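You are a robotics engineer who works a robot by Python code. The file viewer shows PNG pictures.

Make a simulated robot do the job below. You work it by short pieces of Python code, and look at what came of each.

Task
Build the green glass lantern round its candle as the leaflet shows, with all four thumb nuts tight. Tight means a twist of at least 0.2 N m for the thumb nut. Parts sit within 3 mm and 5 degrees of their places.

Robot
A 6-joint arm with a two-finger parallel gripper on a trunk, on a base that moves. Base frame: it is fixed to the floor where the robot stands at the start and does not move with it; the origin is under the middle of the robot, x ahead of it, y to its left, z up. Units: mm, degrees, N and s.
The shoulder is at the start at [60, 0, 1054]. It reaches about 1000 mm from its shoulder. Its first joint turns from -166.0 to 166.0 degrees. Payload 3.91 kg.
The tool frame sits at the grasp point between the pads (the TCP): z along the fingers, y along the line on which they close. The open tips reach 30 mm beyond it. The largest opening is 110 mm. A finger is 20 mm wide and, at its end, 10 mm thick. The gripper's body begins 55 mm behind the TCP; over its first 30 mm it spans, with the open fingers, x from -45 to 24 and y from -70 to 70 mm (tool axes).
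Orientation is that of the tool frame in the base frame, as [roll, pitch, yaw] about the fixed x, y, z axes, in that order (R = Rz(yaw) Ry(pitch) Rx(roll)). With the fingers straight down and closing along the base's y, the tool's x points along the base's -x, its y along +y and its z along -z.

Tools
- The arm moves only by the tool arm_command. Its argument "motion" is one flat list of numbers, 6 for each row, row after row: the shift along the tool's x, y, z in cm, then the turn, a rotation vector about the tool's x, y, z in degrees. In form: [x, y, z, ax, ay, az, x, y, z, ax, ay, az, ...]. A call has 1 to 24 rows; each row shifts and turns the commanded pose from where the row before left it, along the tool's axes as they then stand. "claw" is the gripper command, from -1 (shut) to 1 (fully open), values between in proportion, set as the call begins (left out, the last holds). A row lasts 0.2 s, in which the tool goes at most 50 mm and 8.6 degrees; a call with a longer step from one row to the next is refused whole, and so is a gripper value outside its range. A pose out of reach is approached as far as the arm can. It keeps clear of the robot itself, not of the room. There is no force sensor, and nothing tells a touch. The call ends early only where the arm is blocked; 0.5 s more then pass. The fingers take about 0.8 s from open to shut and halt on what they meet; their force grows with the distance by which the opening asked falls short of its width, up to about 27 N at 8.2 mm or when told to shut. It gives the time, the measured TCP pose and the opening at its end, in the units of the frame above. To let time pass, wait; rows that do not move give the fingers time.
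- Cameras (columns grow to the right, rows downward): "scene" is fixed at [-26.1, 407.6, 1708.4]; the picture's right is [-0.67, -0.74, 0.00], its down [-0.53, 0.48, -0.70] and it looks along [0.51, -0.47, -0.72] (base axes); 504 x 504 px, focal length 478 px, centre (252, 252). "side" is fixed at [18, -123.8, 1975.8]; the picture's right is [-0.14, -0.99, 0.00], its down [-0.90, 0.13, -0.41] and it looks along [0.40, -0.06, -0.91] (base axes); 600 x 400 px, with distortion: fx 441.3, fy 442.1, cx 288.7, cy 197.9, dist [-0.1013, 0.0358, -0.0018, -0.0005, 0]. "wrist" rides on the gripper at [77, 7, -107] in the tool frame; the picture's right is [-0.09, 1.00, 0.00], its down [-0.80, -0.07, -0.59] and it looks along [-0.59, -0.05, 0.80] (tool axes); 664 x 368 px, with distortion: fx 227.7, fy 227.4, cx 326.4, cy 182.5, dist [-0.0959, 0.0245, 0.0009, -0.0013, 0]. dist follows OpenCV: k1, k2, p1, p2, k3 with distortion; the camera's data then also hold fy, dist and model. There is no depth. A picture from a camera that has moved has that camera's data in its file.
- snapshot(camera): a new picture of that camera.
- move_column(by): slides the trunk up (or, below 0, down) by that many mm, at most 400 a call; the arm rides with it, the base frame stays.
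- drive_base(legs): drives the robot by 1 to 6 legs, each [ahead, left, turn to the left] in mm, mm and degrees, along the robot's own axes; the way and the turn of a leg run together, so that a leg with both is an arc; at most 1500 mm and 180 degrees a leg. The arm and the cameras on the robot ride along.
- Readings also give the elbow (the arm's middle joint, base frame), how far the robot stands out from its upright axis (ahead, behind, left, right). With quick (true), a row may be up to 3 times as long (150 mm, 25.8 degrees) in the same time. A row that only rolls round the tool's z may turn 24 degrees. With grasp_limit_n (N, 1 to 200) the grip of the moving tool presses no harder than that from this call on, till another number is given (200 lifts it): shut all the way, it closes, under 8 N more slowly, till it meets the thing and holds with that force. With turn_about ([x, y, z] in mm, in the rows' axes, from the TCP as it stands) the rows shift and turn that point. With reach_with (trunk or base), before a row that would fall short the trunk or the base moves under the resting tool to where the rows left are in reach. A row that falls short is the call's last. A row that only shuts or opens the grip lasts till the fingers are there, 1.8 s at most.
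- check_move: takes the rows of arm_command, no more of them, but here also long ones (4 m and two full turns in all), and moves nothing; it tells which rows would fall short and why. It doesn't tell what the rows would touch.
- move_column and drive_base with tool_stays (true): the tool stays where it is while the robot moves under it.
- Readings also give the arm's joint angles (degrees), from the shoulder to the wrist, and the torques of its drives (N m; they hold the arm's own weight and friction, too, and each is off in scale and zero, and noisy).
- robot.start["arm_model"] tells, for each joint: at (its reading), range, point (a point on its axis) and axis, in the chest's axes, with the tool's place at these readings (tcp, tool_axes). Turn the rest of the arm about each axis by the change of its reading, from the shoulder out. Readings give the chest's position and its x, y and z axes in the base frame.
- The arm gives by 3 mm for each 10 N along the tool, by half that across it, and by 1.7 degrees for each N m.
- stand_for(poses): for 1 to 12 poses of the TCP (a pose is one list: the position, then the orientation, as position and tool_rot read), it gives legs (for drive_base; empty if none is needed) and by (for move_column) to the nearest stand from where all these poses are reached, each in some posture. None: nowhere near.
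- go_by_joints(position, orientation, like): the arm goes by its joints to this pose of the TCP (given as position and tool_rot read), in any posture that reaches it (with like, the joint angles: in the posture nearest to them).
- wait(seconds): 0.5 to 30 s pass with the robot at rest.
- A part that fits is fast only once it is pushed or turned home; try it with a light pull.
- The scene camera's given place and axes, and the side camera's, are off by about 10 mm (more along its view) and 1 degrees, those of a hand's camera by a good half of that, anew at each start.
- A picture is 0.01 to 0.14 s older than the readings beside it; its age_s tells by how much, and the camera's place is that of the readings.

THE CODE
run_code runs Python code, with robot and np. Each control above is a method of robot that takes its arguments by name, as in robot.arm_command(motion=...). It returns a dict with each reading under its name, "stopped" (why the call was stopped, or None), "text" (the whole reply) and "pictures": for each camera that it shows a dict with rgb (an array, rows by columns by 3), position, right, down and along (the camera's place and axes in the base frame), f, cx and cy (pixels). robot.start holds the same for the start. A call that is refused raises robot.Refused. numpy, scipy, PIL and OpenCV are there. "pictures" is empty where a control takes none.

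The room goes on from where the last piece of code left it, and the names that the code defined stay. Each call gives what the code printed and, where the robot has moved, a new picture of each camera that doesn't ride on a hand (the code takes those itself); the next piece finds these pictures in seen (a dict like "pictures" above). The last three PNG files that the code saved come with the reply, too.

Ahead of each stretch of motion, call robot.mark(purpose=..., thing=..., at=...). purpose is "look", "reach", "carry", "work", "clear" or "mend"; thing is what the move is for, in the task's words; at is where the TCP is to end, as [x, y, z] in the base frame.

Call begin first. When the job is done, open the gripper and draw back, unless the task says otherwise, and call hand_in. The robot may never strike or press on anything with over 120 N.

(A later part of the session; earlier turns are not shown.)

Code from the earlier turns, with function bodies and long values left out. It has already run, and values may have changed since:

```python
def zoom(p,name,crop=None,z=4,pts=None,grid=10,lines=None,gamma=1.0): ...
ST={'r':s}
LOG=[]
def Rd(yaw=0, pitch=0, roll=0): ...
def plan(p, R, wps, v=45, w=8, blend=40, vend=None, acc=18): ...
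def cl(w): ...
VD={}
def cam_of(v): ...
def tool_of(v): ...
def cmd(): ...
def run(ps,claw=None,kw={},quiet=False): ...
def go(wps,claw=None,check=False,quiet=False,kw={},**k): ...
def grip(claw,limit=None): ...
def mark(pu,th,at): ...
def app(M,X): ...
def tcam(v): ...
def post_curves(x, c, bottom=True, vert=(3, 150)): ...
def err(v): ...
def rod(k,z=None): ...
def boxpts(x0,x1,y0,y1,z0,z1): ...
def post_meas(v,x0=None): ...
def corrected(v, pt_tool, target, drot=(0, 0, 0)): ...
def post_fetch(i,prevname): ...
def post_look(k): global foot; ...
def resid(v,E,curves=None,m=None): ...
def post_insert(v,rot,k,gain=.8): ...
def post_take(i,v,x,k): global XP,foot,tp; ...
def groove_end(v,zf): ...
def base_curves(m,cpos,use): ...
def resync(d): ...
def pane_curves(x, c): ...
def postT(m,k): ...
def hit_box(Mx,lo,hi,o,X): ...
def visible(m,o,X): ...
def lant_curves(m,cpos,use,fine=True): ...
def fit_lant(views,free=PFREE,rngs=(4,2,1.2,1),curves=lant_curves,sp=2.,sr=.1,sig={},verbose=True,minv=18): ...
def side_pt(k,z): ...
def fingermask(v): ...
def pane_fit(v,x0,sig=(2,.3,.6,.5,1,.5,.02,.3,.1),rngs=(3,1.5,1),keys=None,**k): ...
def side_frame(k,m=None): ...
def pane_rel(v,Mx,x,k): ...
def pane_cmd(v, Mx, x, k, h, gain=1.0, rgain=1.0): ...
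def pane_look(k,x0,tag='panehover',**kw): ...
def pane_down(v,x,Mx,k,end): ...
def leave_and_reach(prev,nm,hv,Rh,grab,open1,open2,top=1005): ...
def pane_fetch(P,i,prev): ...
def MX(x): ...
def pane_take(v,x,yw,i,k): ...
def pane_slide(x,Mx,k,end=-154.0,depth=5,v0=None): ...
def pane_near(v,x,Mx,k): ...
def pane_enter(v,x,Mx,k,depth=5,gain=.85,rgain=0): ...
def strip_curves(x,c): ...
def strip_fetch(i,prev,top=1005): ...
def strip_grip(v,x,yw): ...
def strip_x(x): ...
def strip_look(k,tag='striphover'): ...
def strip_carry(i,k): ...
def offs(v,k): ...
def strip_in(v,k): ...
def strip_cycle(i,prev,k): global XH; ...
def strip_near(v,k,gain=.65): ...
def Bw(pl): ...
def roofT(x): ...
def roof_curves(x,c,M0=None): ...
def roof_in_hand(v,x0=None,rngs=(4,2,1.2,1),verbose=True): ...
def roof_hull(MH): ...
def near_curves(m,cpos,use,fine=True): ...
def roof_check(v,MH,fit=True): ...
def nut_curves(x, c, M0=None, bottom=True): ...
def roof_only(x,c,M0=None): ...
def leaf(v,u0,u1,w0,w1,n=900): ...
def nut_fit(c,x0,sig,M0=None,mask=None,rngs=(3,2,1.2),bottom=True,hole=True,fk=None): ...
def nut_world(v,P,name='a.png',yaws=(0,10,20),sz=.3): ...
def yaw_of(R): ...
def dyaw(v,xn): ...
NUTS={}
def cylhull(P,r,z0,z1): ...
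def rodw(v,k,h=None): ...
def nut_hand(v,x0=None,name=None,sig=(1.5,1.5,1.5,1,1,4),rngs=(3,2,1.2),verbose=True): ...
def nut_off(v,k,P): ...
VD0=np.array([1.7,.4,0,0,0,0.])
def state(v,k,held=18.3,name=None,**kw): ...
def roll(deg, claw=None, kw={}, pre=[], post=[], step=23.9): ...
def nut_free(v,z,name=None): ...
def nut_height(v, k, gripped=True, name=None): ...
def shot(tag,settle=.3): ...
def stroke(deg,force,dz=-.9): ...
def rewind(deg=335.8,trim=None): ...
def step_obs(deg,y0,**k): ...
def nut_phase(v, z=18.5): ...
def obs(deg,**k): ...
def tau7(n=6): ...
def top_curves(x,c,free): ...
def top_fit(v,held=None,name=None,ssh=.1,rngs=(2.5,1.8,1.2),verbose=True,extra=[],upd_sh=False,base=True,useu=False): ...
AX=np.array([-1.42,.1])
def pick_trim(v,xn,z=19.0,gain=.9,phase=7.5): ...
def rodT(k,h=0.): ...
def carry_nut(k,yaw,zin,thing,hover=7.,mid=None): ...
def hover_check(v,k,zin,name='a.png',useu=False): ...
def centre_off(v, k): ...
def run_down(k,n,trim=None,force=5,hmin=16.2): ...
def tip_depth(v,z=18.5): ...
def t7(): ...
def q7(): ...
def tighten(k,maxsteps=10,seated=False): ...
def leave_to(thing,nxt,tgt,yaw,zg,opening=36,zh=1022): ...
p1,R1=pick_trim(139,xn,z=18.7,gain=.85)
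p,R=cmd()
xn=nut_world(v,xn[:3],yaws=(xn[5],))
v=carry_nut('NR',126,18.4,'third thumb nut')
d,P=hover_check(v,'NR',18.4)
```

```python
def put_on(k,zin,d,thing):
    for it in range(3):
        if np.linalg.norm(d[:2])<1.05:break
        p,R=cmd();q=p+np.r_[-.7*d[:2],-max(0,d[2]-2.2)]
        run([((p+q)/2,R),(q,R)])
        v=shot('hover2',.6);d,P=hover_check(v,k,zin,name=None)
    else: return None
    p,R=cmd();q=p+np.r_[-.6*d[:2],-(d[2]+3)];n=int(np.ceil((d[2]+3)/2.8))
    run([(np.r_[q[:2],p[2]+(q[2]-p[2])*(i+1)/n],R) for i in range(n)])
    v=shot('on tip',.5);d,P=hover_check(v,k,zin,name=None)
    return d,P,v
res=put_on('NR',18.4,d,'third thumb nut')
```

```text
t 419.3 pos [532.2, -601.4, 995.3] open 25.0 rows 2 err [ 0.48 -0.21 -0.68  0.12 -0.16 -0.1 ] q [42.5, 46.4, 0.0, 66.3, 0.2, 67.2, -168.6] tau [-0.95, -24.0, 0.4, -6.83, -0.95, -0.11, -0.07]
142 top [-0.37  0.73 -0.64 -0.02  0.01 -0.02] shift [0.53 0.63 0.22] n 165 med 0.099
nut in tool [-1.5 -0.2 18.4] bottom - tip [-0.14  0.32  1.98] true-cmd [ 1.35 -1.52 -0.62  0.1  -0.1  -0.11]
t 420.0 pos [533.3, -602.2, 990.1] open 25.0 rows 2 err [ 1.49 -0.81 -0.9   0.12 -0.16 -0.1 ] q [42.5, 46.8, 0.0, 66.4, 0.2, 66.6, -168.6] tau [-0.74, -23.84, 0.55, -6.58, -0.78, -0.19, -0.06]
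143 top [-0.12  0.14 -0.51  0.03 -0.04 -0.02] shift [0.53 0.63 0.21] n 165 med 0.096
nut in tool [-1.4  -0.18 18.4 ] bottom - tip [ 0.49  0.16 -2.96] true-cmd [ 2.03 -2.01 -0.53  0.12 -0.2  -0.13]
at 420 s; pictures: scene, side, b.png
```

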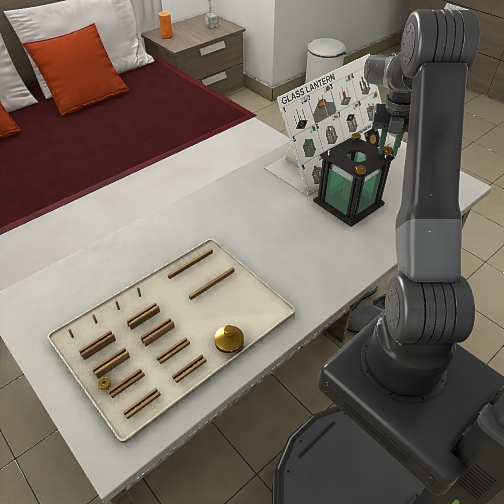

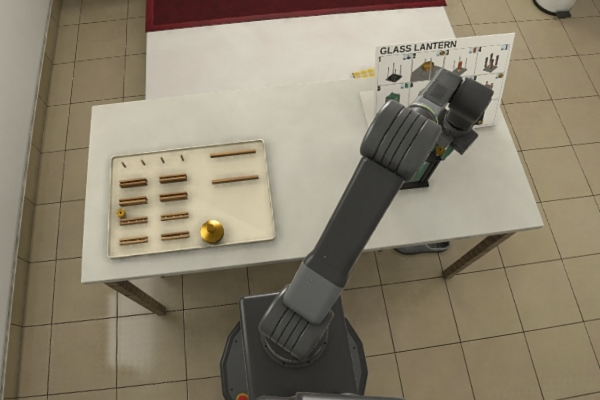

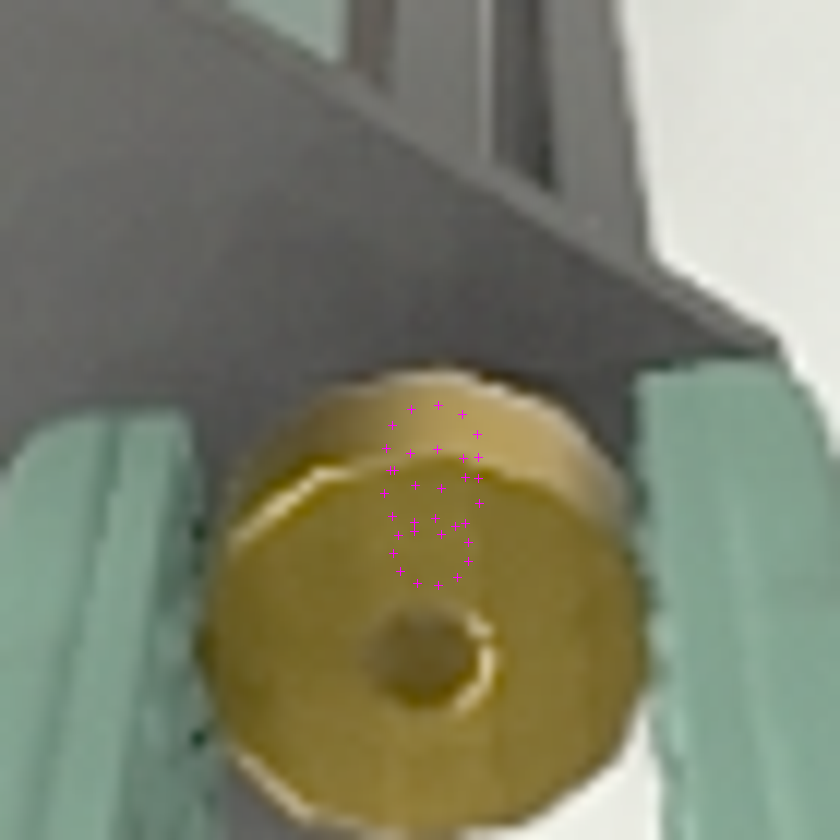

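```python
def start_thread(k,d,thing):
    tau0=ST['r']['joint torques'][1]
    p,R=cmd();q=p+np.r_[-.5*d[:2],-(d[2]+9.5+1.3)]
    run([(p+(q-p)*t,R) for t in (.35,.68,1)])
    NUTS[k]=19.4
    v=shot('on thread',.4);h,_,_=nut_height(v,k)
    if ST['r']['joint torques'][1]-tau0<.8 or h>21.5: print('check contact');return False
    mark('work',thing,(q-[0,0,3]).round(1).tolist())
    roll(335.8,claw=-1,kw={'grasp_limit_n':6},step=23.99)
    v=shot('stroke1');nut_height(v,k);print('torque',t7());return t7()<.1
d=res[0]
if start_thread('NR',d,'third thumb nut'):
    v,trim=run_down('NR',3,trim=[0,0,.6])
    v=shot('stroke4');nut_height(v,'NR',name='a.png');print(tip_depth(v))
```

```text
t 420.9 pos [532.7, -601.0, 984.5] open 25.0 rows 3 err [ 1.14  0.47  1.34  0.04 -0.22 -0.1 ] q [42.5, 47.1, 0.0, 66.8, 0.1, 65.8, -168.6] tau [-0.57, -21.17, 0.52, -5.79, -0.5, 0.15, -0.13]
144 nut top above roof 20.07 rod in tool [-1.27 -0.14 18.07] miss 0.03 nut yaw 5.0 TCP above roof 38.14 top [-0.29  0.51 -0.72 -0.01 -0.06  0.  ] tau [-0.57, -21.17, 0.52, -5.79, -0.5, 0.15, -0.13]
t 424.2 pos [532.7, -602.7, 984.5] open 25.1 rows 14 err [ 1.14 -1.23  1.34 -0.22  0.01 -0.1 ] q [42.5, 47.2, 0.0, 66.9, -0.1, 65.6, 167.3] tau [-0.61, -21.37, 0.36, -5.69, -0.73, 0.19, -0.07]
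145 nut top above roof 18.79 rod in tool [-1.44 -0.07 18.05] miss 0.01 nut yaw 4.5 TCP above roof 36.84 top [ 0.05 -0.04  0.16  0.01  0.06 -0.27] tau [-0.61, -21.37, 0.36, -5.69, -0.73, 0.19, -0.07]
torque 0.009999999999999995
t 425.1 pos [532.3, -602.6, 984.0] open 33.5 rows 1 err [ 0.74 -1.13  0.84 -0.22  0.01 -0.3 ] q [42.5, 47.3, 0.0, 66.9, -0.1, 65.7, 167.5] tau [-0.67, -23.67, 0.44, -6.41, -0.82, -0.12, -0.11]
t 428.6 pos [532.3, -603.0, 984.5] open 33.5 rows 15 err [ 0.74 -1.53  0.74  0.04 -0.22  0.2 ] q [42.6, 47.2, 0.0, 66.9, 0.1, 65.7, -169.0] tau [-0.95, -23.78, 0.4, -6.41, -0.71, -0.18, -0.03]
146 nut top above roof 19.14 rod in tool [-1.45 -0.86 17.81] miss 0.09 nut yaw 23.6 TCP above roof 36.95 top [-0.4   0.08  0.53  0.03 -0.12  0.11] tau [-0.95, -23.78, 0.4, -6.41, -0.71, -0.18, -0.03]
   off [0.9  0.65] h 19.14
t 429.1 pos [532.7, -601.3, 983.5] open 33.5 rows 1 err [ 0.51 -0.29 -0.26  0.04 -0.22  0.  ] q [42.5, 47.2, 0.0, 66.8, 0.1, 65.7, -168.6] tau [-0.83, -22.96, 0.32, -6.97, -0.83, 0.0, -0.02]
t 431.1 pos [532.1, -603.2, 982.7] open 24.4 rows 1 err [-0.09 -2.19 -1.06  0.16  0.12 -0.1 ] q [42.4, 47.3, 0.0, 66.7, 0.0, 65.9, -168.4] tau [-2.44, -23.65, 0.5, -7.15, -0.38, -0.26, -0.08]
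t 434.5 pos [532.0, -601.6, 983.3] open 24.0 rows 15 err [-0.19 -0.59  0.44 -0.22  0.01  0.1 ] q [42.4, 47.3, 0.0, 67.0, -0.2, 65.5, 167.3] tau [-0.42, -23.08, 0.38, -6.28, -0.56, 0.38, -0.07]
   tau7 -0.07
t 435.7 pos [533.3, -599.1, 983.0] open 32.9 rows 1 err [ 1.11  1.91  0.14 -0.09  0.05  0.  ] q [42.3, 47.3, 0.0, 67.0, -0.2, 65.6, 167.5] tau [-0.17, -23.13, 0.45, -7.09, -0.75, 0.0, -0.13]
t 438.9 pos [530.6, -601.6, 982.9] open 32.9 rows 14 err [-1.59 -0.59  0.04  0.02  0.14  0.5 ] q [42.4, 47.3, 0.0, 67.0, 0.0, 65.7, -169.0] tau [-0.82, -23.15, 0.32, -6.51, -0.76, -0.14, -0.06]
147 nut top above roof 18.21 rod in tool [-1.04  0.49 18.51] miss 0.16 nut yaw 2.2 TCP above roof 36.71 top [-1.49  0.61 -0.23  0.08 -0.04  0.37] tau [-0.82, -23.15, 0.32, -6.51, -0.76, -0.14, -0.06]
   off [ 0.1  -0.43] h 18.21
t 440.0 pos [531.3, -600.2, 982.7] open 25.5 rows 1 err [-0.89  0.81 -0.16 -0.18 -0.26 -0.2 ] q [42.5, 47.2, 0.0, 67.2, 0.0, 65.3, -168.4] tau [-1.31, -23.67, 0.49, -5.83, -0.43, 0.17, -0.12]
t 443.7 pos [533.2, -602.5, 981.6] open 24.4 rows 15 err [ 1.01 -1.49 -0.36 -0.14 -0.04 -0.4 ] q [42.4, 47.4, 0.0, 66.9, -0.1, 65.4, 167.7] tau [-2.39, -23.51, 0.42, -5.86, -0.3, 0.29, 0.0]
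   tau7 0.0
t 444.9 pos [533.3, -601.4, 981.1] open 36.5 rows 1 err [ 1.11 -0.39 -0.86 -0.09  0.05 -0.1 ] q [42.3, 47.5, 0.0, 66.9, -0.2, 65.6, 167.6] tau [-0.4, -23.24, 0.49, -6.93, -0.77, 0.0, -0.05]
t 448.3 pos [533.1, -601.3, 981.2] open 33.5 rows 14 err [ 0.91 -0.29 -0.76 -0.16 -0.12  0.2 ] q [42.4, 47.3, 0.0, 67.1, 0.0, 65.2, -168.7] tau [-0.69, -23.66, 0.35, -6.46, -0.86, -0.17, -0.04]
148 nut top above roof 17.35 rod in tool [-1.51  1.01 17.7 ] miss 0.15 nut yaw 18.9 TCP above roof 35.06 top [-0.8  -0.02 -0.16 -0.05 -0.05 -0.01] tau [-0.69, -23.66, 0.35, -6.46, -0.86, -0.17, -0.04]
   off [-0.61 -0.34] h 17.35
t 449.7 pos [532.0, -601.4, 982.0] open 25.8 rows 1 err [-0.19 -0.39  0.04 -0.    0.    0.2 ] q [42.5, 47.4, 0.0, 66.9, 0.0, 65.6, -168.7] tau [-1.46, -23.21, 0.46, -7.53, -0.61, -0.33, -0.12]
t 453.2 pos [532.9, -602.5, 981.8] open 23.7 rows 15 err [ 0.71 -1.49  0.24 -0.1  -0.17 -0.1 ] q [42.5, 47.4, 0.0, 67.1, 0.0, 65.2, 167.4] tau [-1.87, -23.72, 0.39, -4.54, -0.35, 0.88, -0.03]
   tau7 -0.03
149 nut top above roof 16.19 rod in tool [-2.32 -0.03 17.75] miss 0.01 nut yaw 7.6 TCP above roof 33.95 top [ 0.02  0.19  0.86  0.04  0.05 -0.27] tau [-1.87, -23.72, 0.39, -4.54, -0.35, 0.88, -0.03]
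(1.18, 24.9)
at 453 s; pictures: scene, side, a.png
```

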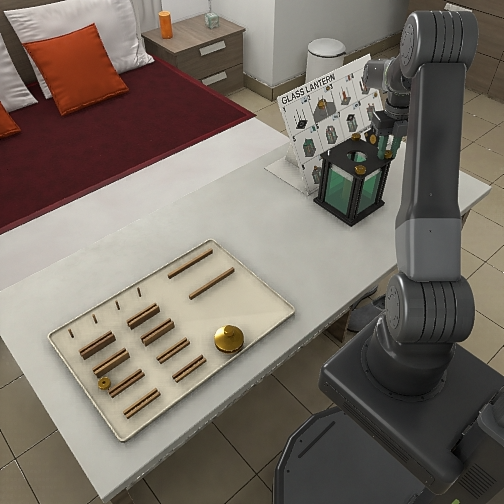

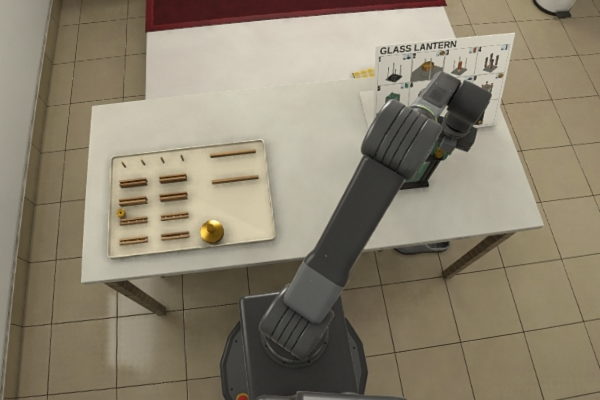

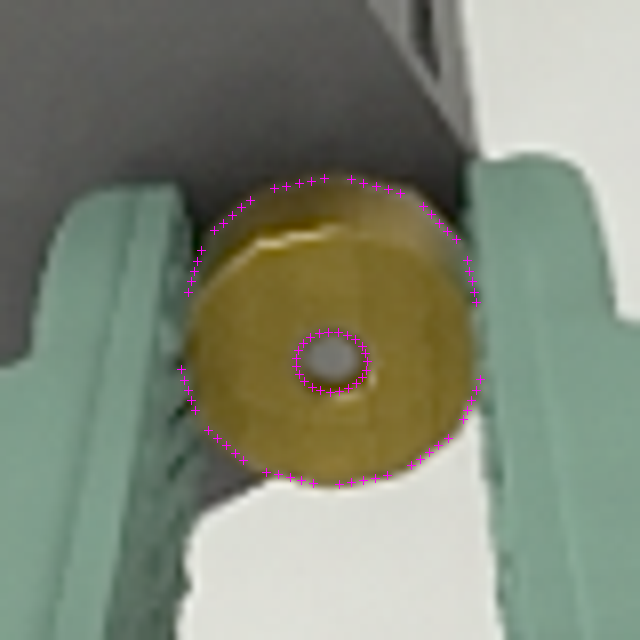

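```python
def finish_nut(k,light=167.9,trim=None):
    rewind(trim=trim)
    v=shot('open');o,h,zin=centre_off(v,k);print('off',o)
    if np.linalg.norm(o[:2])>1.1:
        p,R=cmd();run([(p+np.r_[.6*o[:2],0],R)])
    grip(-1,5);p,R=cmd()
    roll(light,pre=[(p+[0,0,-.4],R)],step=23.99)
    v=shot('light end');print('torque',t7(),nut_phase(v)[0],tip_depth(v));nut_height(v,k)
    ok=tighten(k);print(ok);nut_height(len(LOG)-1,k);print(tip_depth(len(LOG)-1));return ok
ok=finish_nut('NR',trim=[-.3,-.15,.3])
```

```text
t 454.1 pos [532.5, -600.2, 982.4] open 32.9 rows 1 err [ 0.31  0.81  0.84 -0.05 -0.09  0.  ] q [42.4, 47.3, 0.0, 67.2, 0.0, 65.3, 167.4] tau [-0.91, -24.06, 0.41, -6.6, -0.81, -0.18, -0.08]
t 457.5 pos [532.2, -601.3, 982.6] open 32.9 rows 15 err [ 0.31 -0.14  0.74 -0.02 -0.14  0.2 ] q [42.5, 47.3, 0.0, 67.0, 0.0, 65.4, -168.8] tau [-0.79, -23.7, 0.38, -6.43, -0.76, -0.17, -0.04]
150 nut top above roof 16.51 rod in tool [-1.01 -0.19 18.77] miss 0.07 nut yaw -1.4 TCP above roof 35.28 top [-0.37  0.79 -0.18 -0.05 -0.11  0.15] tau [-0.79, -23.7, 0.38, -6.43, -0.76, -0.17, -0.04]
off [ 0.58 -0.13  0.  ]
t 459.2 pos [532.1, -601.3, 982.8] open 25.5 rows 1 err [ 0.21 -0.14  0.94 -0.02 -0.14  0.2 ] q [42.5, 47.3, 0.0, 67.0, 0.0, 65.5, -168.8] tau [-0.57, -23.41, 0.4, -7.25, -1.12, -0.48, -0.06]
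t 461.2 pos [532.9, -602.5, 980.2] open 25.1 rows 8 err [ 1.01 -1.34 -1.26 -0.27 -0.16  0.1 ] q [42.4, 47.4, 0.0, 67.1, -0.2, 65.2, -0.6] tau [-0.45, -22.15, 0.47, -6.01, -0.59, 0.18, -0.08]
torque 0.0 13.729042412623935 (1.08, 22.7)
151 nut top above roof 15.28 rod in tool [-2.07  0.1  18.92] miss 0.05 nut yaw 14.8 TCP above roof 34.20 top [ 1.08  0.05  0.3   0.04 -0.04 -0.79] tau [-0.45, -22.15, 0.47, -6.01, -0.59, 0.18, -0.08]
t 462.2 pos [532.5, -601.1, 982.6] open 23.2 rows 2 err [ 0.61  0.06  1.14 -0.1   0.17  0.2 ] q [42.4, 47.4, 0.0, 67.2, -0.2, 65.3, 17.3] tau [-0.44, -23.21, 0.52, -7.01, -1.15, -0.21, 0.04]
    view 152 turn 18 torque 0.12 give 0.2 open 23.2 phase 21.3 lantern yaw 0.1
t 463.0 pos [532.8, -601.3, 982.6] open 23.2 rows 1 err [ 0.91 -0.14  1.14 -0.03  0.1   0.5 ] q [42.4, 47.4, 0.0, 67.1, -0.1, 65.4, 30.9] tau [-0.15, -23.37, 0.38, -6.96, -0.88, -0.22, 0.18]
    view 153 turn 14 torque 0.26 give 0.5 open 23.2 phase 22.9 lantern yaw -0.2
t 463.5 pos [532.7, -601.1, 981.7] open 23.6 rows 1 err [0.81 0.06 0.24 0.1  0.01 0.78] q [42.4, 47.5, 0.0, 66.9, -0.1, 65.6, 38.7] tau [-0.07, -23.3, 0.59, -7.43, -0.62, -0.19, 0.37]
    view 154 turn 8 torque 0.45 give 0.8 open 23.6 phase 23.9 lantern yaw -0.7
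True
154 nut top above roof 15.37 rod in tool [-2.34  0.27 18.58] miss 0.18 nut yaw 23.5 TCP above roof 33.95 top [ 1.16  0.54  0.65  0.06 -0.01 -0.73] tau [-0.07, -23.3, 0.59, -7.43, -0.62, -0.19, 0.37]
(0.73, 21.8)
at 463 s; pictures: scene, side
```

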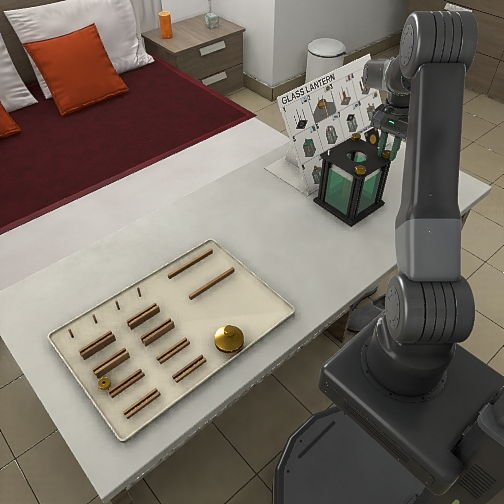

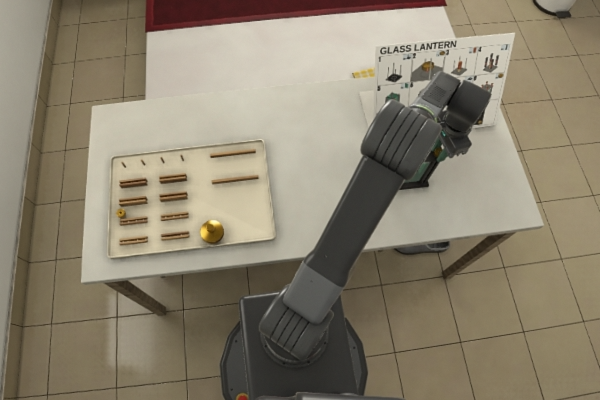

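```python
NUTS['NR']=15.5
v=leave_to('third thumb nut','fourth thumb nut',[553.0,295.7,834],-0.8,816.5)
xn=nut_world(v,[551.7,296.2,797.4])
zoom(cam_of(v),'b.png',(100,0,560,230),3,grid=0,gamma=1.0)
```

```text
t 464.2 pos [532.0, -601.3, 981.1] open 36.6 rows 1 err [ 0.11 -0.14 -0.36 -0.1  -0.01  0.18] q [42.4, 47.3, 0.0, 67.2, -0.1, 65.3, 39.5] tau [-0.43, -22.93, 0.61, -6.9, -0.77, 0.02, -0.05]
t 470.6 pos [551.9, 293.7, 833.1] open 36.6 rows 25 err [-1.1 -2.  -0.9 -0.3 -0.3  0.1] q [-53.8, 61.2, 0.0, 67.9, -0.4, 50.9, 54.8] tau [-0.92, -26.37, 0.41, -5.27, -0.66, -0.15, -0.1]
155 nut [551.58 297.24 797.66  -0.    -0.    14.83] 0.157 in tool [-0.99  2.27 35.97] true-cmd [-2.6  -0.54 -0.36 -0.28 -0.25  0.02]
at 471 s; pictures: scene, side, a.png, b.png
```

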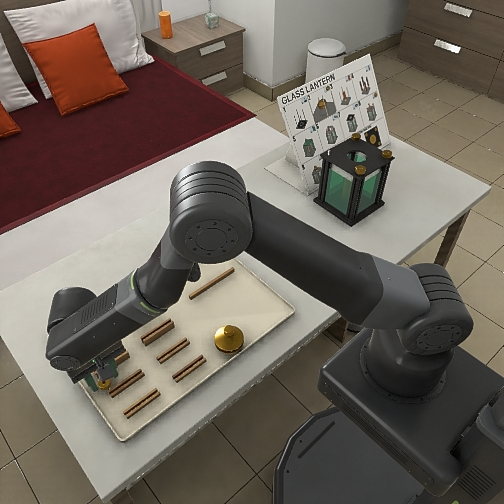

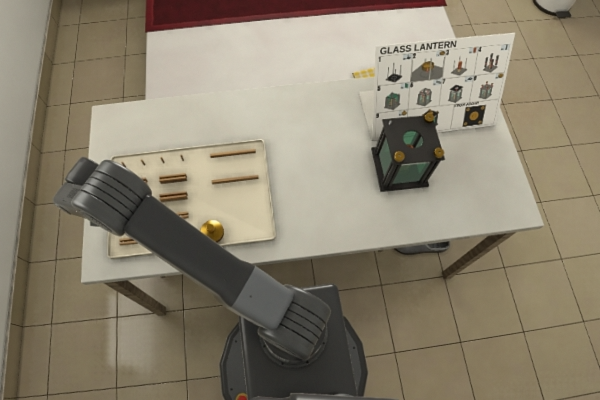

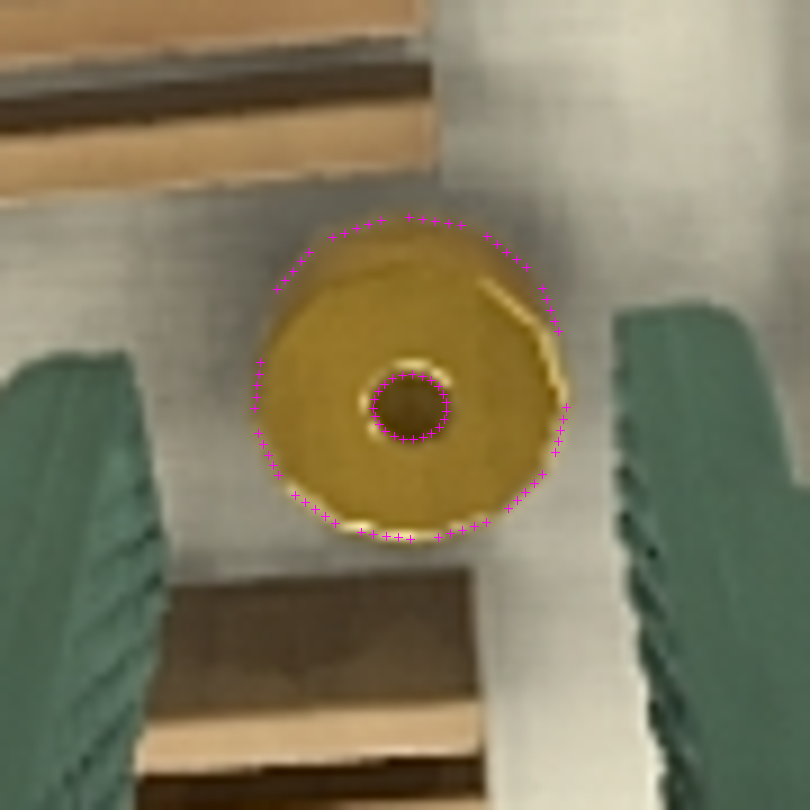

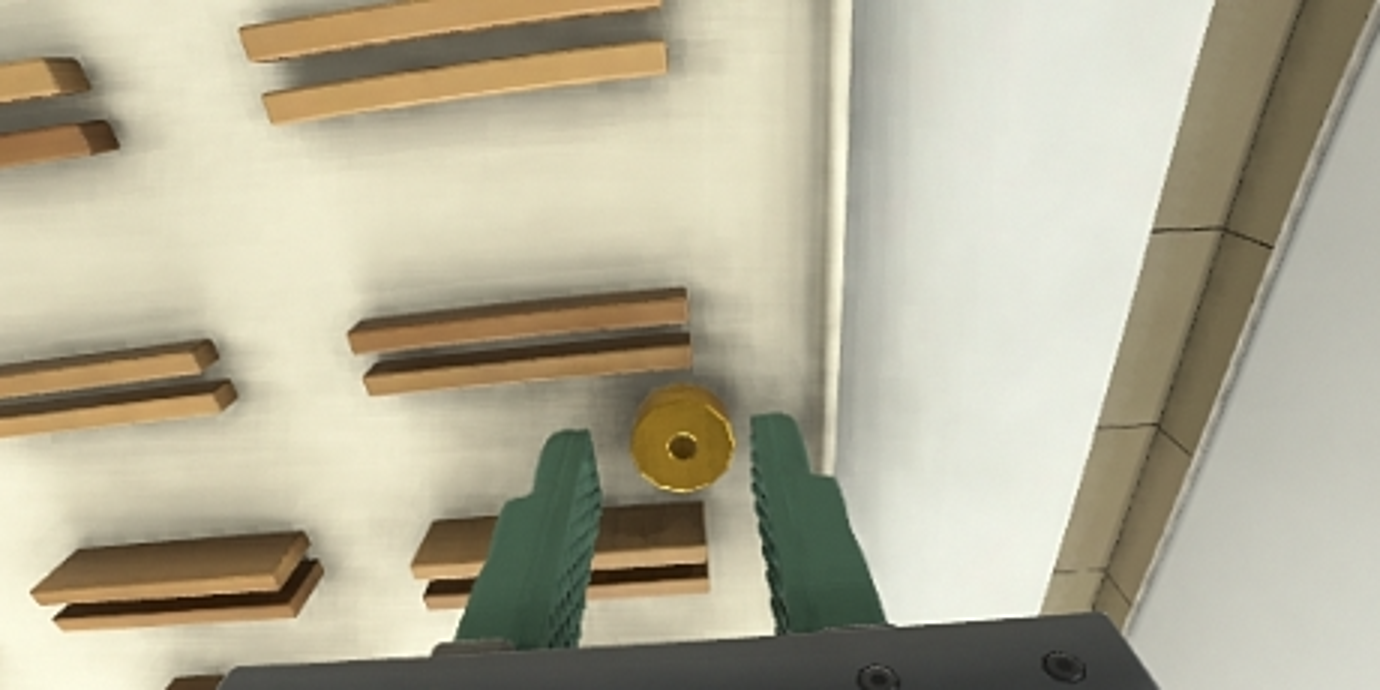

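```python
p1,R1=corrected(155,[AX[0],AX[1],18.6],xn[:3]);p,R=cmd();p1[:2]=p[:2]+.85*(p1[:2]-p[:2])
go([([p1[0],p1[1],p[2]-5],R1,3),(p1,R1)],v=8)
v=shot('nut D at grasp',0.5);VD[v]=VD0.copy()
xn=nut_world(v,xn[:3],yaws=(xn[5],),name=None)
Pt=app(np.linalg.inv(tool_of(v)),xn[:3])[0]
if abs(Pt[0]-AX[0])<.9 and abs(Pt[1])<1.6:
    zin=Pt[2]
    v=carry_nut('FL',140,zin,'fourth thumb nut')
    d,P=hover_check(v,'FL',zin)
    print(nut_hand(v,x0=list(LOG[v]['nut']),sig=(1,1,.5,3,3,4)))
```

```text
t 471.7 pos [550.6, 297.4, 817.0] open 36.6 rows 3 err [-2.12 -0.08  0.38 -0.2  -0.3   0.1 ] q [-53.9, 63.0, 0.0, 67.2, -0.4, 49.6, 54.9] tau [-0.57, -25.44, 0.32, -5.05, -0.64, -0.14, -0.1]
156 nut [550.6  296.43 797.88  -0.    -0.    11.83] 0.168 in tool [-0.25 -0.88 18.6 ] true-cmd [-2.45 -0.09 -0.15 -0.24 -0.27  0.01]
at 472 s; pictures: scene, side
```

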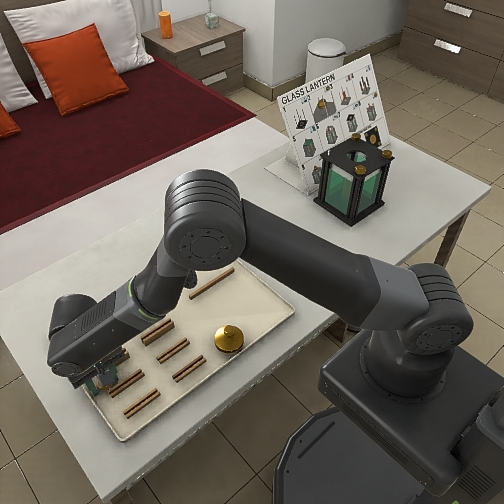

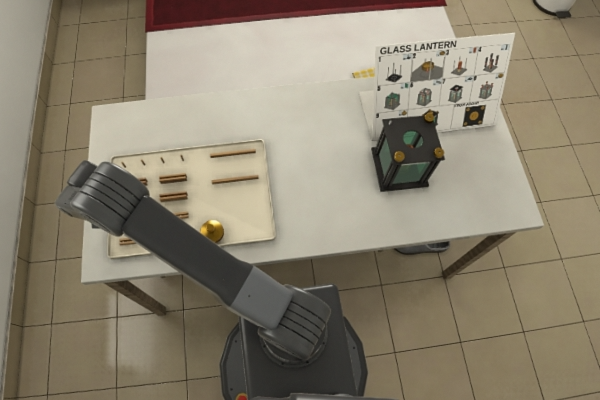

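```python
p,R=cmd();run([(p+[-1.0,-.3,0],R)])
v=shot('nut D at grasp2',0.4);VD[v]=VD0.copy()
xn=nut_world(v,xn[:3],yaws=(xn[5],),name=None)
zin=app(np.linalg.inv(tool_of(v)),xn[:3])[0][2]
v=carry_nut('FL',140,zin,'fourth thumb nut')
d,P=hover_check(v,'FL',zin)
print(nut_hand(v,x0=list(LOG[v]['nut']),sig=(1,1,.5,3,3,4)))
```

```text
t 472.2 pos [550.3, 296.7, 817.7] open 36.6 rows 1 err [-1.42 -0.48  1.08 -0.2  -0.3   0.1 ] q [-54.0, 63.0, 0.0, 67.4, -0.4, 49.5, 55.0] tau [-1.06, -26.41, 0.48, -4.87, -0.72, -0.15, -0.05]
157 nut [550.94 296.56 798.17  -0.     0.    13.2 ] 0.103 in tool [-1.15 -0.82 18.26] true-cmd [-2.02  0.29 -0.19 -0.23 -0.3   0.04]
t 473.6 pos [550.8, 297.2, 817.6] open 25.2 rows 1 err [-0.92  0.02  0.98 -0.4  -0.09 -0.  ] q [-54.0, 63.2, 0.0, 67.0, -0.4, 49.9, 54.9] tau [-0.58, -26.03, 0.24, -5.13, -0.65, -0.08, -0.08]
t 480.4 pos [645.5, -495.9, 1000.6] open 25.2 rows 26 err [-1.05  0.21 -0.46 -0.05 -0.22  0.1 ] q [27.9, 47.8, 0.0, 62.6, 0.0, 69.2, -168.1] tau [-0.12, -24.39, 0.41, -7.05, -0.83, -0.17, -0.14]
158 top [-1.05  0.42  0.08  0.01  0.13 -0.11] shift [0.57 0.6  0.22] n 126 med 0.088
nut in tool [-1.27  0.04 18.26] bottom - tip [ 1.34 -0.98  7.07] true-cmd [ 1.   -1.11 -0.17 -0.06 -0.2   0.03]
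158 nut in tool [-1.43 -0.03 18.25] tilt/yaw [ 1.59  2.   13.33] med 0.104
(array([-1.43, -0.03, 18.25]), array([  1.43,  -0.03, -18.25,   1.59,   2.  ,  13.33]))
at 480 s; pictures: scene, side, a.png, b.png
```

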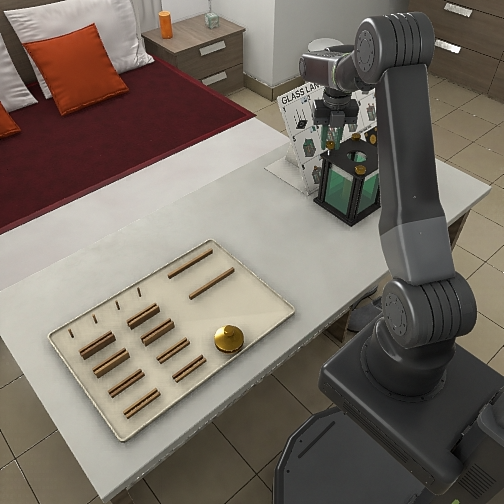

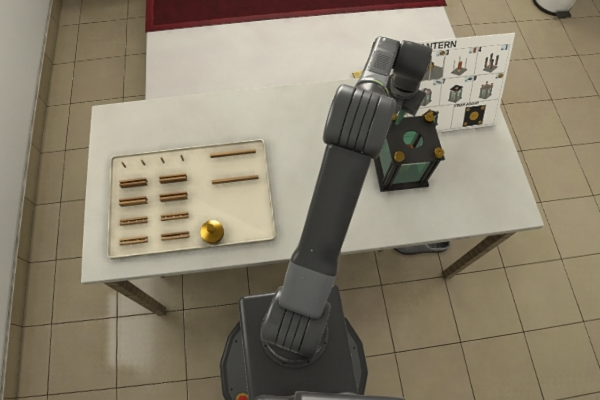

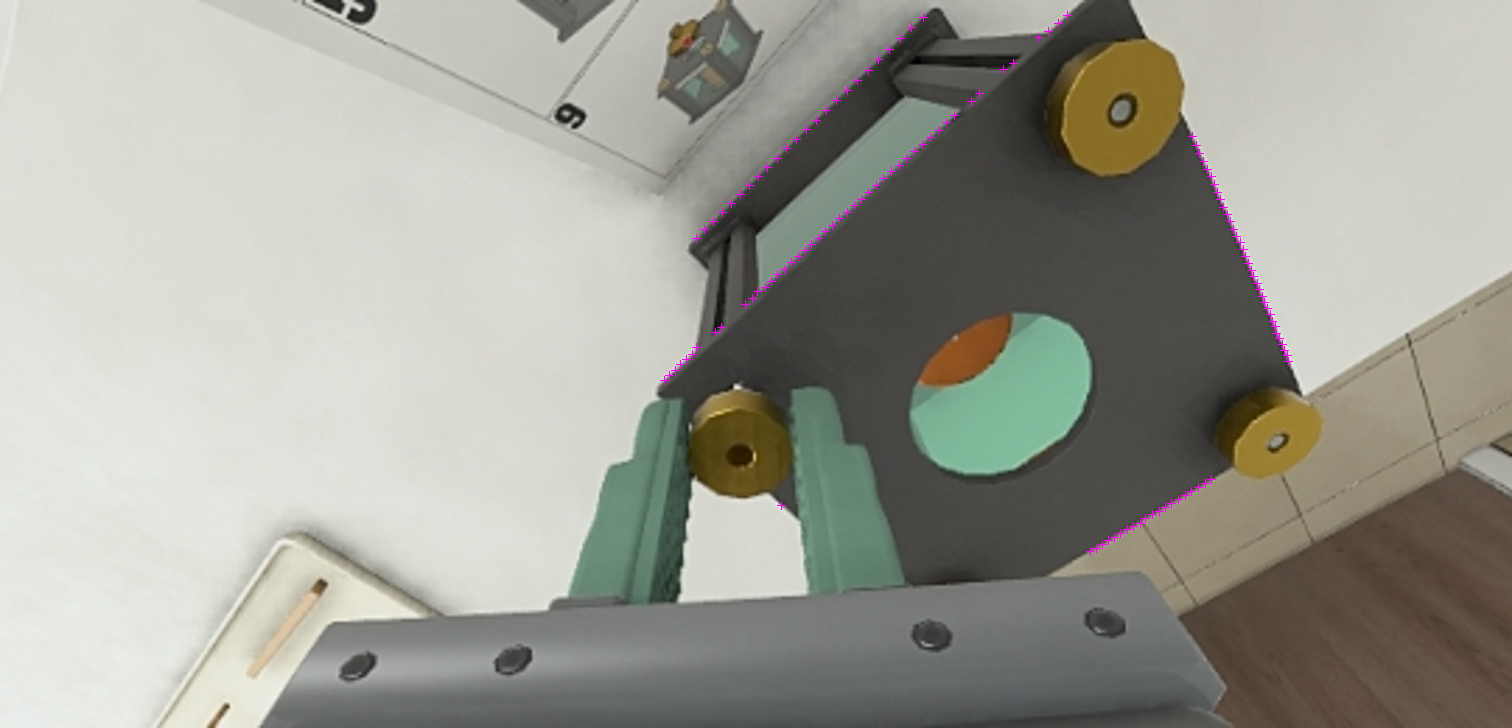

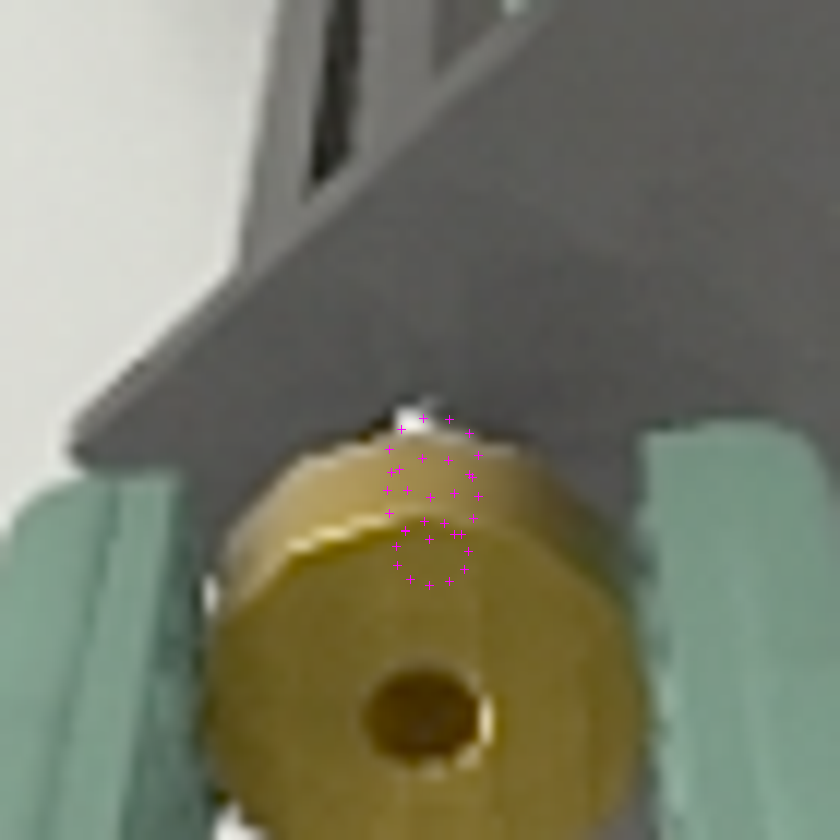

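```python
res=put_on('FL',zin,d,'fourth thumb nut')
```

```text
t 481.2 pos [646.3, -494.9, 996.5] open 25.2 rows 2 err [ 0.68  0.52  0.3  -0.05 -0.22  0.1 ] q [27.9, 48.0, 0.0, 63.1, 0.0, 68.5, -168.0] tau [-0.56, -24.6, 0.6, -6.83, -0.81, -0.16, -0.14]
159 top [-0.8   0.31 -0.1   0.01  0.09 -0.06] shift [0.56 0.6  0.21] n 123 med 0.066
nut in tool [-1.29  0.02 18.26] bottom - tip [0.99 0.08 2.64] true-cmd [ 1.75 -0.81  0.12 -0.09 -0.26  0.06]
t 482.2 pos [645.5, -495.3, 991.1] open 25.2 rows 3 err [ 0.48  0.17  0.54 -0.05 -0.22  0.1 ] q [27.9, 48.3, 0.0, 63.5, 0.0, 67.8, -168.1] tau [-0.74, -24.56, 0.5, -6.72, -0.9, -0.15, -0.08]
160 top [-0.28 -0.19  0.4  -0.    0.05 -0.02] shift [0.55 0.6  0.21] n 121 med 0.088
nut in tool [-1.25  0.01 18.26] bottom - tip [ 0.03 -0.02 -3.35] true-cmd [ 1.82 -1.32  0.3  -0.03 -0.28  0.08]
at 482 s; pictures: scene, side, b.png
```

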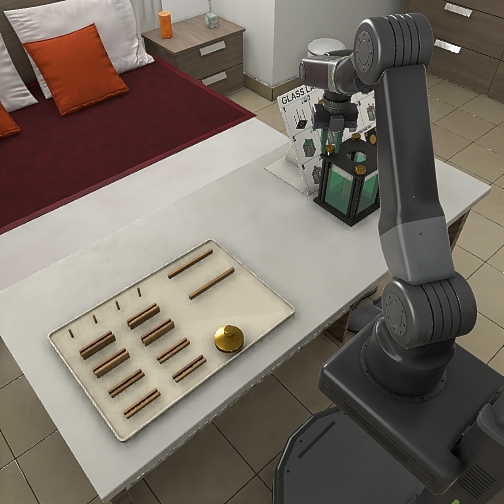

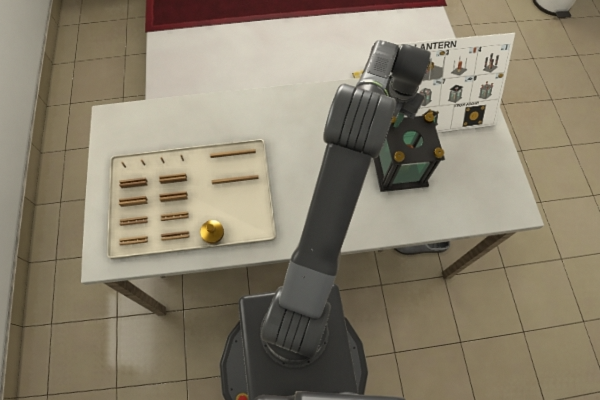

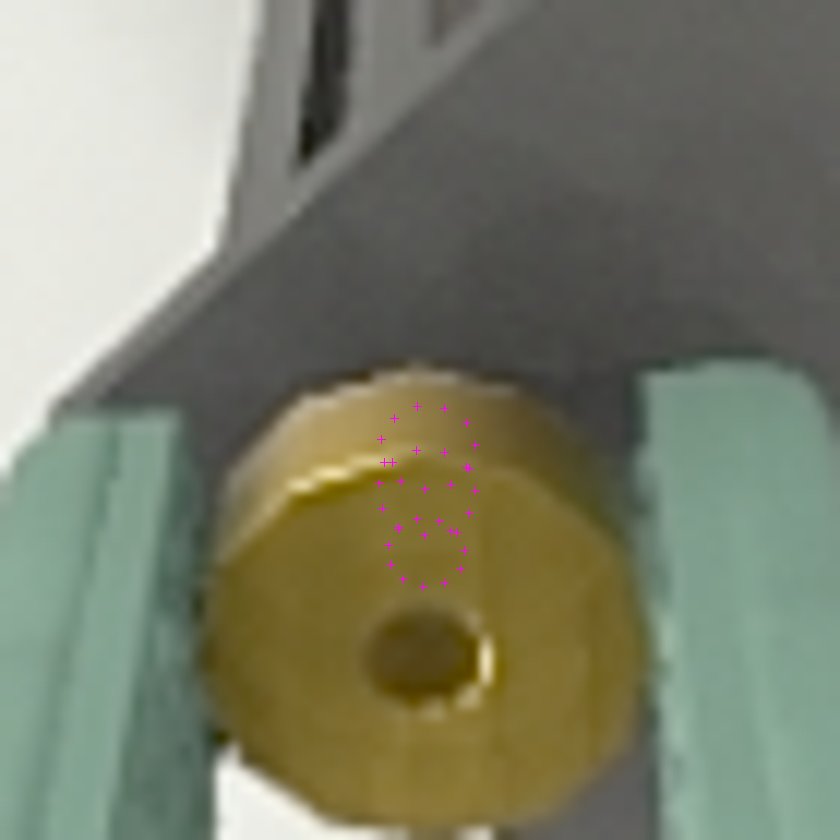

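```python
d=res[0]
if start_thread('FL',d,'fourth thumb nut'):
    v,trim=run_down('FL',3,trim=[0,0,.6])
    v=shot('stroke4');nut_height(v,'FL',name='a.png');print(tip_depth(v),trim)
```

```text
t 482.9 pos [645.2, -496.2, 985.3] open 25.2 rows 3 err [ 0.2  -0.74  2.19 -0.05 -0.22  0.1 ] q [27.9, 48.7, 0.0, 63.8, 0.0, 67.1, -168.0] tau [-1.44, -22.02, 0.52, -6.38, -0.32, -0.17, -0.13]
161 nut top above roof 19.74 rod in tool [-1.2  -0.12 18.68] miss 0.11 nut yaw 14.8 TCP above roof 38.43 top [-0.46 -0.26 -0.63  0.    0.13 -0.  ] tau [-1.44, -22.02, 0.52, -6.38, -0.32, -0.17, -0.13]
t 486.3 pos [644.9, -495.8, 984.4] open 25.4 rows 14 err [-0.1  -0.34  1.29 -0.12 -0.07 -0.2 ] q [27.8, 48.8, 0.0, 63.8, -0.2, 67.1, 168.2] tau [-2.62, -23.2, 0.44, -6.02, -0.02, 0.48, -0.04]
162 nut top above roof 18.79 rod in tool [-1.31  0.03 18.12] miss 0.05 nut yaw 16.0 TCP above roof 36.91 top [-0.52  0.21  0.3  -0.03  0.15 -0.22] tau [-2.62, -23.2, 0.44, -6.02, -0.02, 0.48, -0.04]
torque 0.04
t 487.5 pos [646.4, -495.1, 982.7] open 37.4 rows 1 err [ 1.4   0.36 -0.41 -0.04  0.22 -0.3 ] q [27.8, 49.0, 0.0, 63.5, -0.1, 67.5, 168.1] tau [-0.47, -23.69, 0.5, -7.1, -0.79, 0.02, -0.11]
t 491.2 pos [645.8, -495.4, 983.9] open 32.9 rows 15 err [0.8  0.06 0.19 0.05 0.22 0.2 ] q [27.8, 49.0, 0.0, 63.4, -0.1, 67.6, -168.1] tau [-0.34, -23.68, 0.29, -6.84, -0.88, 0.01, -0.1]
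163 nut top above roof 18.74 rod in tool [-1.49  1.01 18.47] miss 0.06 nut yaw 7.6 TCP above roof 37.21 top [-0.78 -1.19  0.26 -0.    0.23  0.17] tau [-0.34, -23.68, 0.29, -6.84, -0.88, 0.01, -0.1]
   off [-0.65 -0.68] h 18.74
t 493.1 pos [645.8, -496.0, 985.0] open 23.7 rows 1 err [ 0.8  -0.54  1.29  0.05  0.22  0.2 ] q [27.8, 49.0, 0.0, 63.5, -0.1, 67.5, -168.1] tau [-2.47, -24.01, 0.56, -7.51, -0.46, -0.53, -0.03]
t 496.6 pos [645.3, -495.8, 982.8] open 23.7 rows 15 err [ 0.3  -0.34 -0.01 -0.07  0.12 -0.2 ] q [27.9, 49.1, 0.0, 63.5, 0.0, 67.5, 168.1] tau [-2.44, -24.95, 0.39, -8.23, -0.38, -0.28, -0.05]
   tau7 -0.05
t 497.4 pos [646.1, -494.3, 983.6] open 33.0 rows 1 err [ 1.1   1.16  0.79 -0.22 -0.04  0.1 ] q [27.8, 48.8, 0.0, 64.0, -0.1, 66.9, 167.9] tau [-0.44, -23.39, 0.35, -7.07, -0.76, -0.02, -0.13]
t 500.8 pos [645.8, -494.6, 983.5] open 33.0 rows 15 err [ 1.19  1.27  0.69  0.15 -0.13  0.4 ] q [27.9, 49.0, 0.0, 63.6, 0.0, 67.2, -168.4] tau [-1.12, -23.79, 0.44, -6.89, -0.74, -0.02, -0.03]
164 nut top above roof 17.79 rod in tool [-1.65 -0.39 18.61] miss 0.16 nut yaw 2.8 TCP above roof 36.39 top [-0.57  0.81 -0.03 -0.    0.17  0.04] tau [-1.12, -23.79, 0.44, -6.89, -0.74, -0.02, -0.03]
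   off [0.08 0.46] h 17.79
t 501.9 pos [646.0, -495.4, 983.3] open 25.6 rows 1 err [ 1.39  0.47  0.49 -0.13 -0.15  0.1 ] q [27.9, 48.9, 0.0, 63.8, 0.0, 66.9, -168.0] tau [-0.5, -23.77, 0.47, -7.42, -0.69, -0.1, -0.13]
t 505.4 pos [644.7, -495.3, 983.3] open 25.4 rows 15 err [ 0.09  0.57  1.39 -0.08 -0.29 -0.2 ] q [28.0, 48.9, 0.0, 64.0, 0.1, 66.7, 168.0] tau [-0.8, -23.36, 0.49, -5.77, -0.67, 0.51, -0.04]
   tau7 -0.04
t 506.1 pos [645.9, -495.2, 982.6] open 32.8 rows 1 err [ 1.29  0.67  0.69  0.04 -0.22  0.1 ] q [28.0, 48.9, 0.0, 64.0, 0.1, 66.8, 167.6] tau [-0.51, -23.79, 0.61, -7.11, -0.83, -0.02, -0.12]
t 509.5 pos [646.2, -495.1, 982.4] open 32.8 rows 14 err [ 1.59  0.77  0.49 -0.06 -0.08  0.3 ] q [27.9, 49.0, 0.0, 63.8, 0.0, 67.0, -168.3] tau [-0.28, -24.18, 0.6, -7.01, -0.75, 0.0, -0.04]
165 nut top above roof 16.83 rod in tool [-0.77 -0.28 18.83] miss 0.13 nut yaw 25.1 TCP above roof 35.65 top [ 0.38 -0.48 -0.28 -0.02  0.22  0.03] tau [-0.28, -24.18, 0.6, -7.01, -0.75, 0.0, -0.04]
   off [ 0.68 -0.18] h 16.83
t 510.6 pos [646.3, -495.1, 982.4] open 24.4 rows 1 err [ 1.69  0.77  0.49 -0.26 -0.31  0.4 ] q [27.9, 48.9, 0.0, 64.0, 0.0, 66.8, -168.3] tau [-0.26, -23.69, 0.44, -6.97, -0.99, -0.1, -0.08]
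t 514.1 pos [645.6, -495.5, 981.6] open 24.3 rows 15 err [ 0.99  0.37  0.59 -0.1   0.03 -0.2 ] q [27.9, 49.0, 0.0, 63.9, -0.1, 67.0, 168.1] tau [-1.15, -23.62, 0.44, -5.95, -0.55, 0.29, -0.11]
   tau7 -0.11
166 nut top above roof 16.13 rod in tool [-1.2  -0.03 18.3 ] miss 0.08 nut yaw 22.7 TCP above roof 34.42 top [-0.54  0.06  0.2   0.02  0.17 -0.39] tau [-1.15, -23.62, 0.44, -5.95, -0.55, 0.29, -0.11]
(1.35, 22.9) [ 0.41 -0.11  0.  ]
at 514 s; pictures: scene, side, a.png
```

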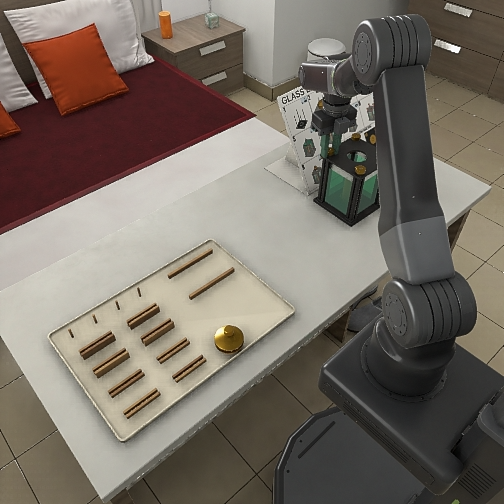

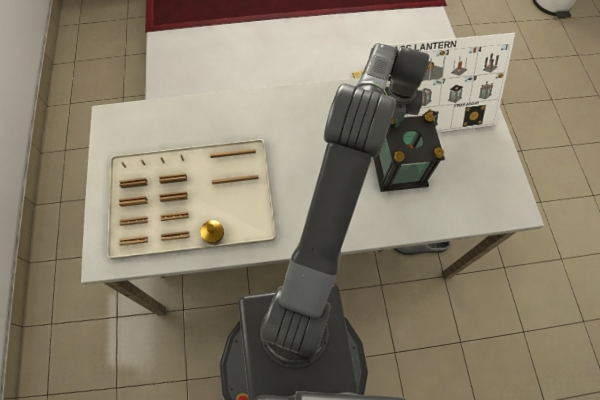

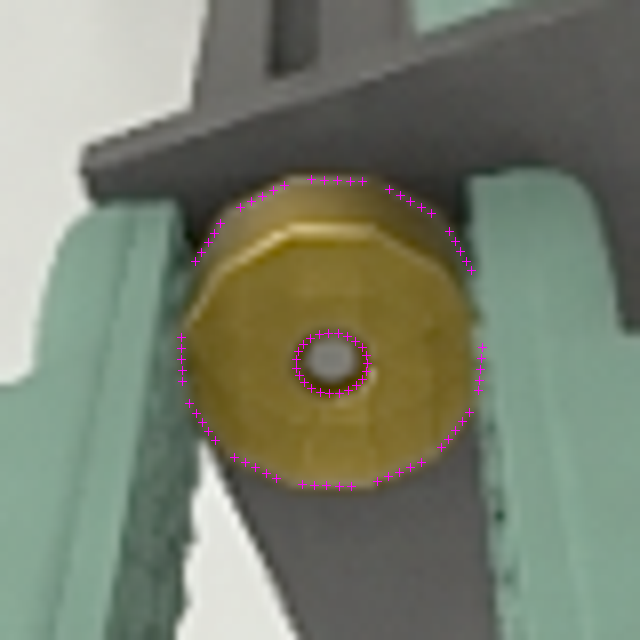

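```python
ok=finish_nut('FL',trim=[.3,-.1,.3])
```

```text
t 514.6 pos [645.9, -495.6, 981.6] open 33.1 rows 1 err [ 1.29  0.27  0.59 -0.07  0.12 -0.2 ] q [27.9, 49.1, 0.0, 63.7, -0.1, 67.2, 168.0] tau [-0.46, -23.86, 0.66, -7.09, -0.8, -0.03, -0.11]
t 518.2 pos [645.4, -496.3, 981.1] open 33.1 rows 15 err [ 0.49 -0.33 -0.21 -0.05 -0.22  0.3 ] q [27.9, 49.0, 0.0, 63.8, 0.0, 66.8, -168.5] tau [-1.07, -24.19, 0.37, -6.81, -0.9, -0.07, -0.06]
167 nut top above roof 16.09 rod in tool [-1.46  0.11 18.38] miss 0.05 nut yaw 18.8 TCP above roof 34.47 top [ 0.13 -0.98  0.05 -0.06 -0.08  0.14] tau [-1.07, -24.19, 0.37, -6.81, -0.9, -0.07, -0.06]
off [-0.01  0.04 -0.  ]
t 519.5 pos [645.1, -496.0, 980.8] open 25.4 rows 1 err [ 0.19 -0.03 -0.51  0.14  0.01  0.2 ] q [28.0, 49.1, 0.0, 63.6, 0.1, 67.1, -168.3] tau [-0.48, -23.92, 0.43, -7.18, -1.03, -0.19, -0.04]
t 521.9 pos [644.5, -494.7, 981.4] open 24.5 rows 8 err [-0.41  1.27  0.49 -0.04  0.14  0.  ] q [27.8, 49.1, 0.0, 63.8, -0.2, 67.1, 0.1] tau [-2.42, -23.91, 0.62, -7.23, -0.39, -0.3, -0.18]
torque -0.09999999999999999 18.255088337311093 (1.58, 23.5)
168 nut top above roof 15.91 rod in tool [-2.79  0.21 18.7 ] miss 0.08 nut yaw 20.1 TCP above roof 34.62 top [ 0.17  0.83 -0.17 -0.07 -0.02  0.08] tau [-2.42, -23.91, 0.62, -7.23, -0.39, -0.3, -0.18]
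t 522.8 pos [646.0, -494.4, 982.4] open 23.4 rows 2 err [ 1.09  1.57  1.49 -0.07 -0.07  0.8 ] q [27.9, 49.1, 0.0, 63.8, -0.1, 67.0, 17.2] tau [-1.13, -24.11, 0.4, -7.18, -0.42, -0.4, 0.2]
    view 169 turn 18 torque 0.28 give 0.8 open 23.4 phase 21.1 lantern yaw -0.1
t 523.3 pos [646.2, -494.6, 982.4] open 23.4 rows 1 err [ 1.29  1.37  1.49 -0.06  0.08  1.1 ] q [27.9, 49.2, 0.0, 63.6, -0.1, 67.2, 24.0] tau [-0.67, -24.04, 0.63, -7.47, -0.65, -0.29, 0.32]
    view 170 turn 7 torque 0.40 give 1.1 open 23.4 phase 22.7 lantern yaw -0.0
True
170 nut top above roof 15.98 rod in tool [-1.77  0.12 18.68] miss 0.04 nut yaw 23.4 TCP above roof 34.65 top [-0.29  0.75  0.35 -0.07  0.02 -0.04] tau [-0.67, -24.04, 0.63, -7.47, -0.65, -0.29, 0.32]
(0.99, 22.6)
at 523 s; pictures: scene, side
```

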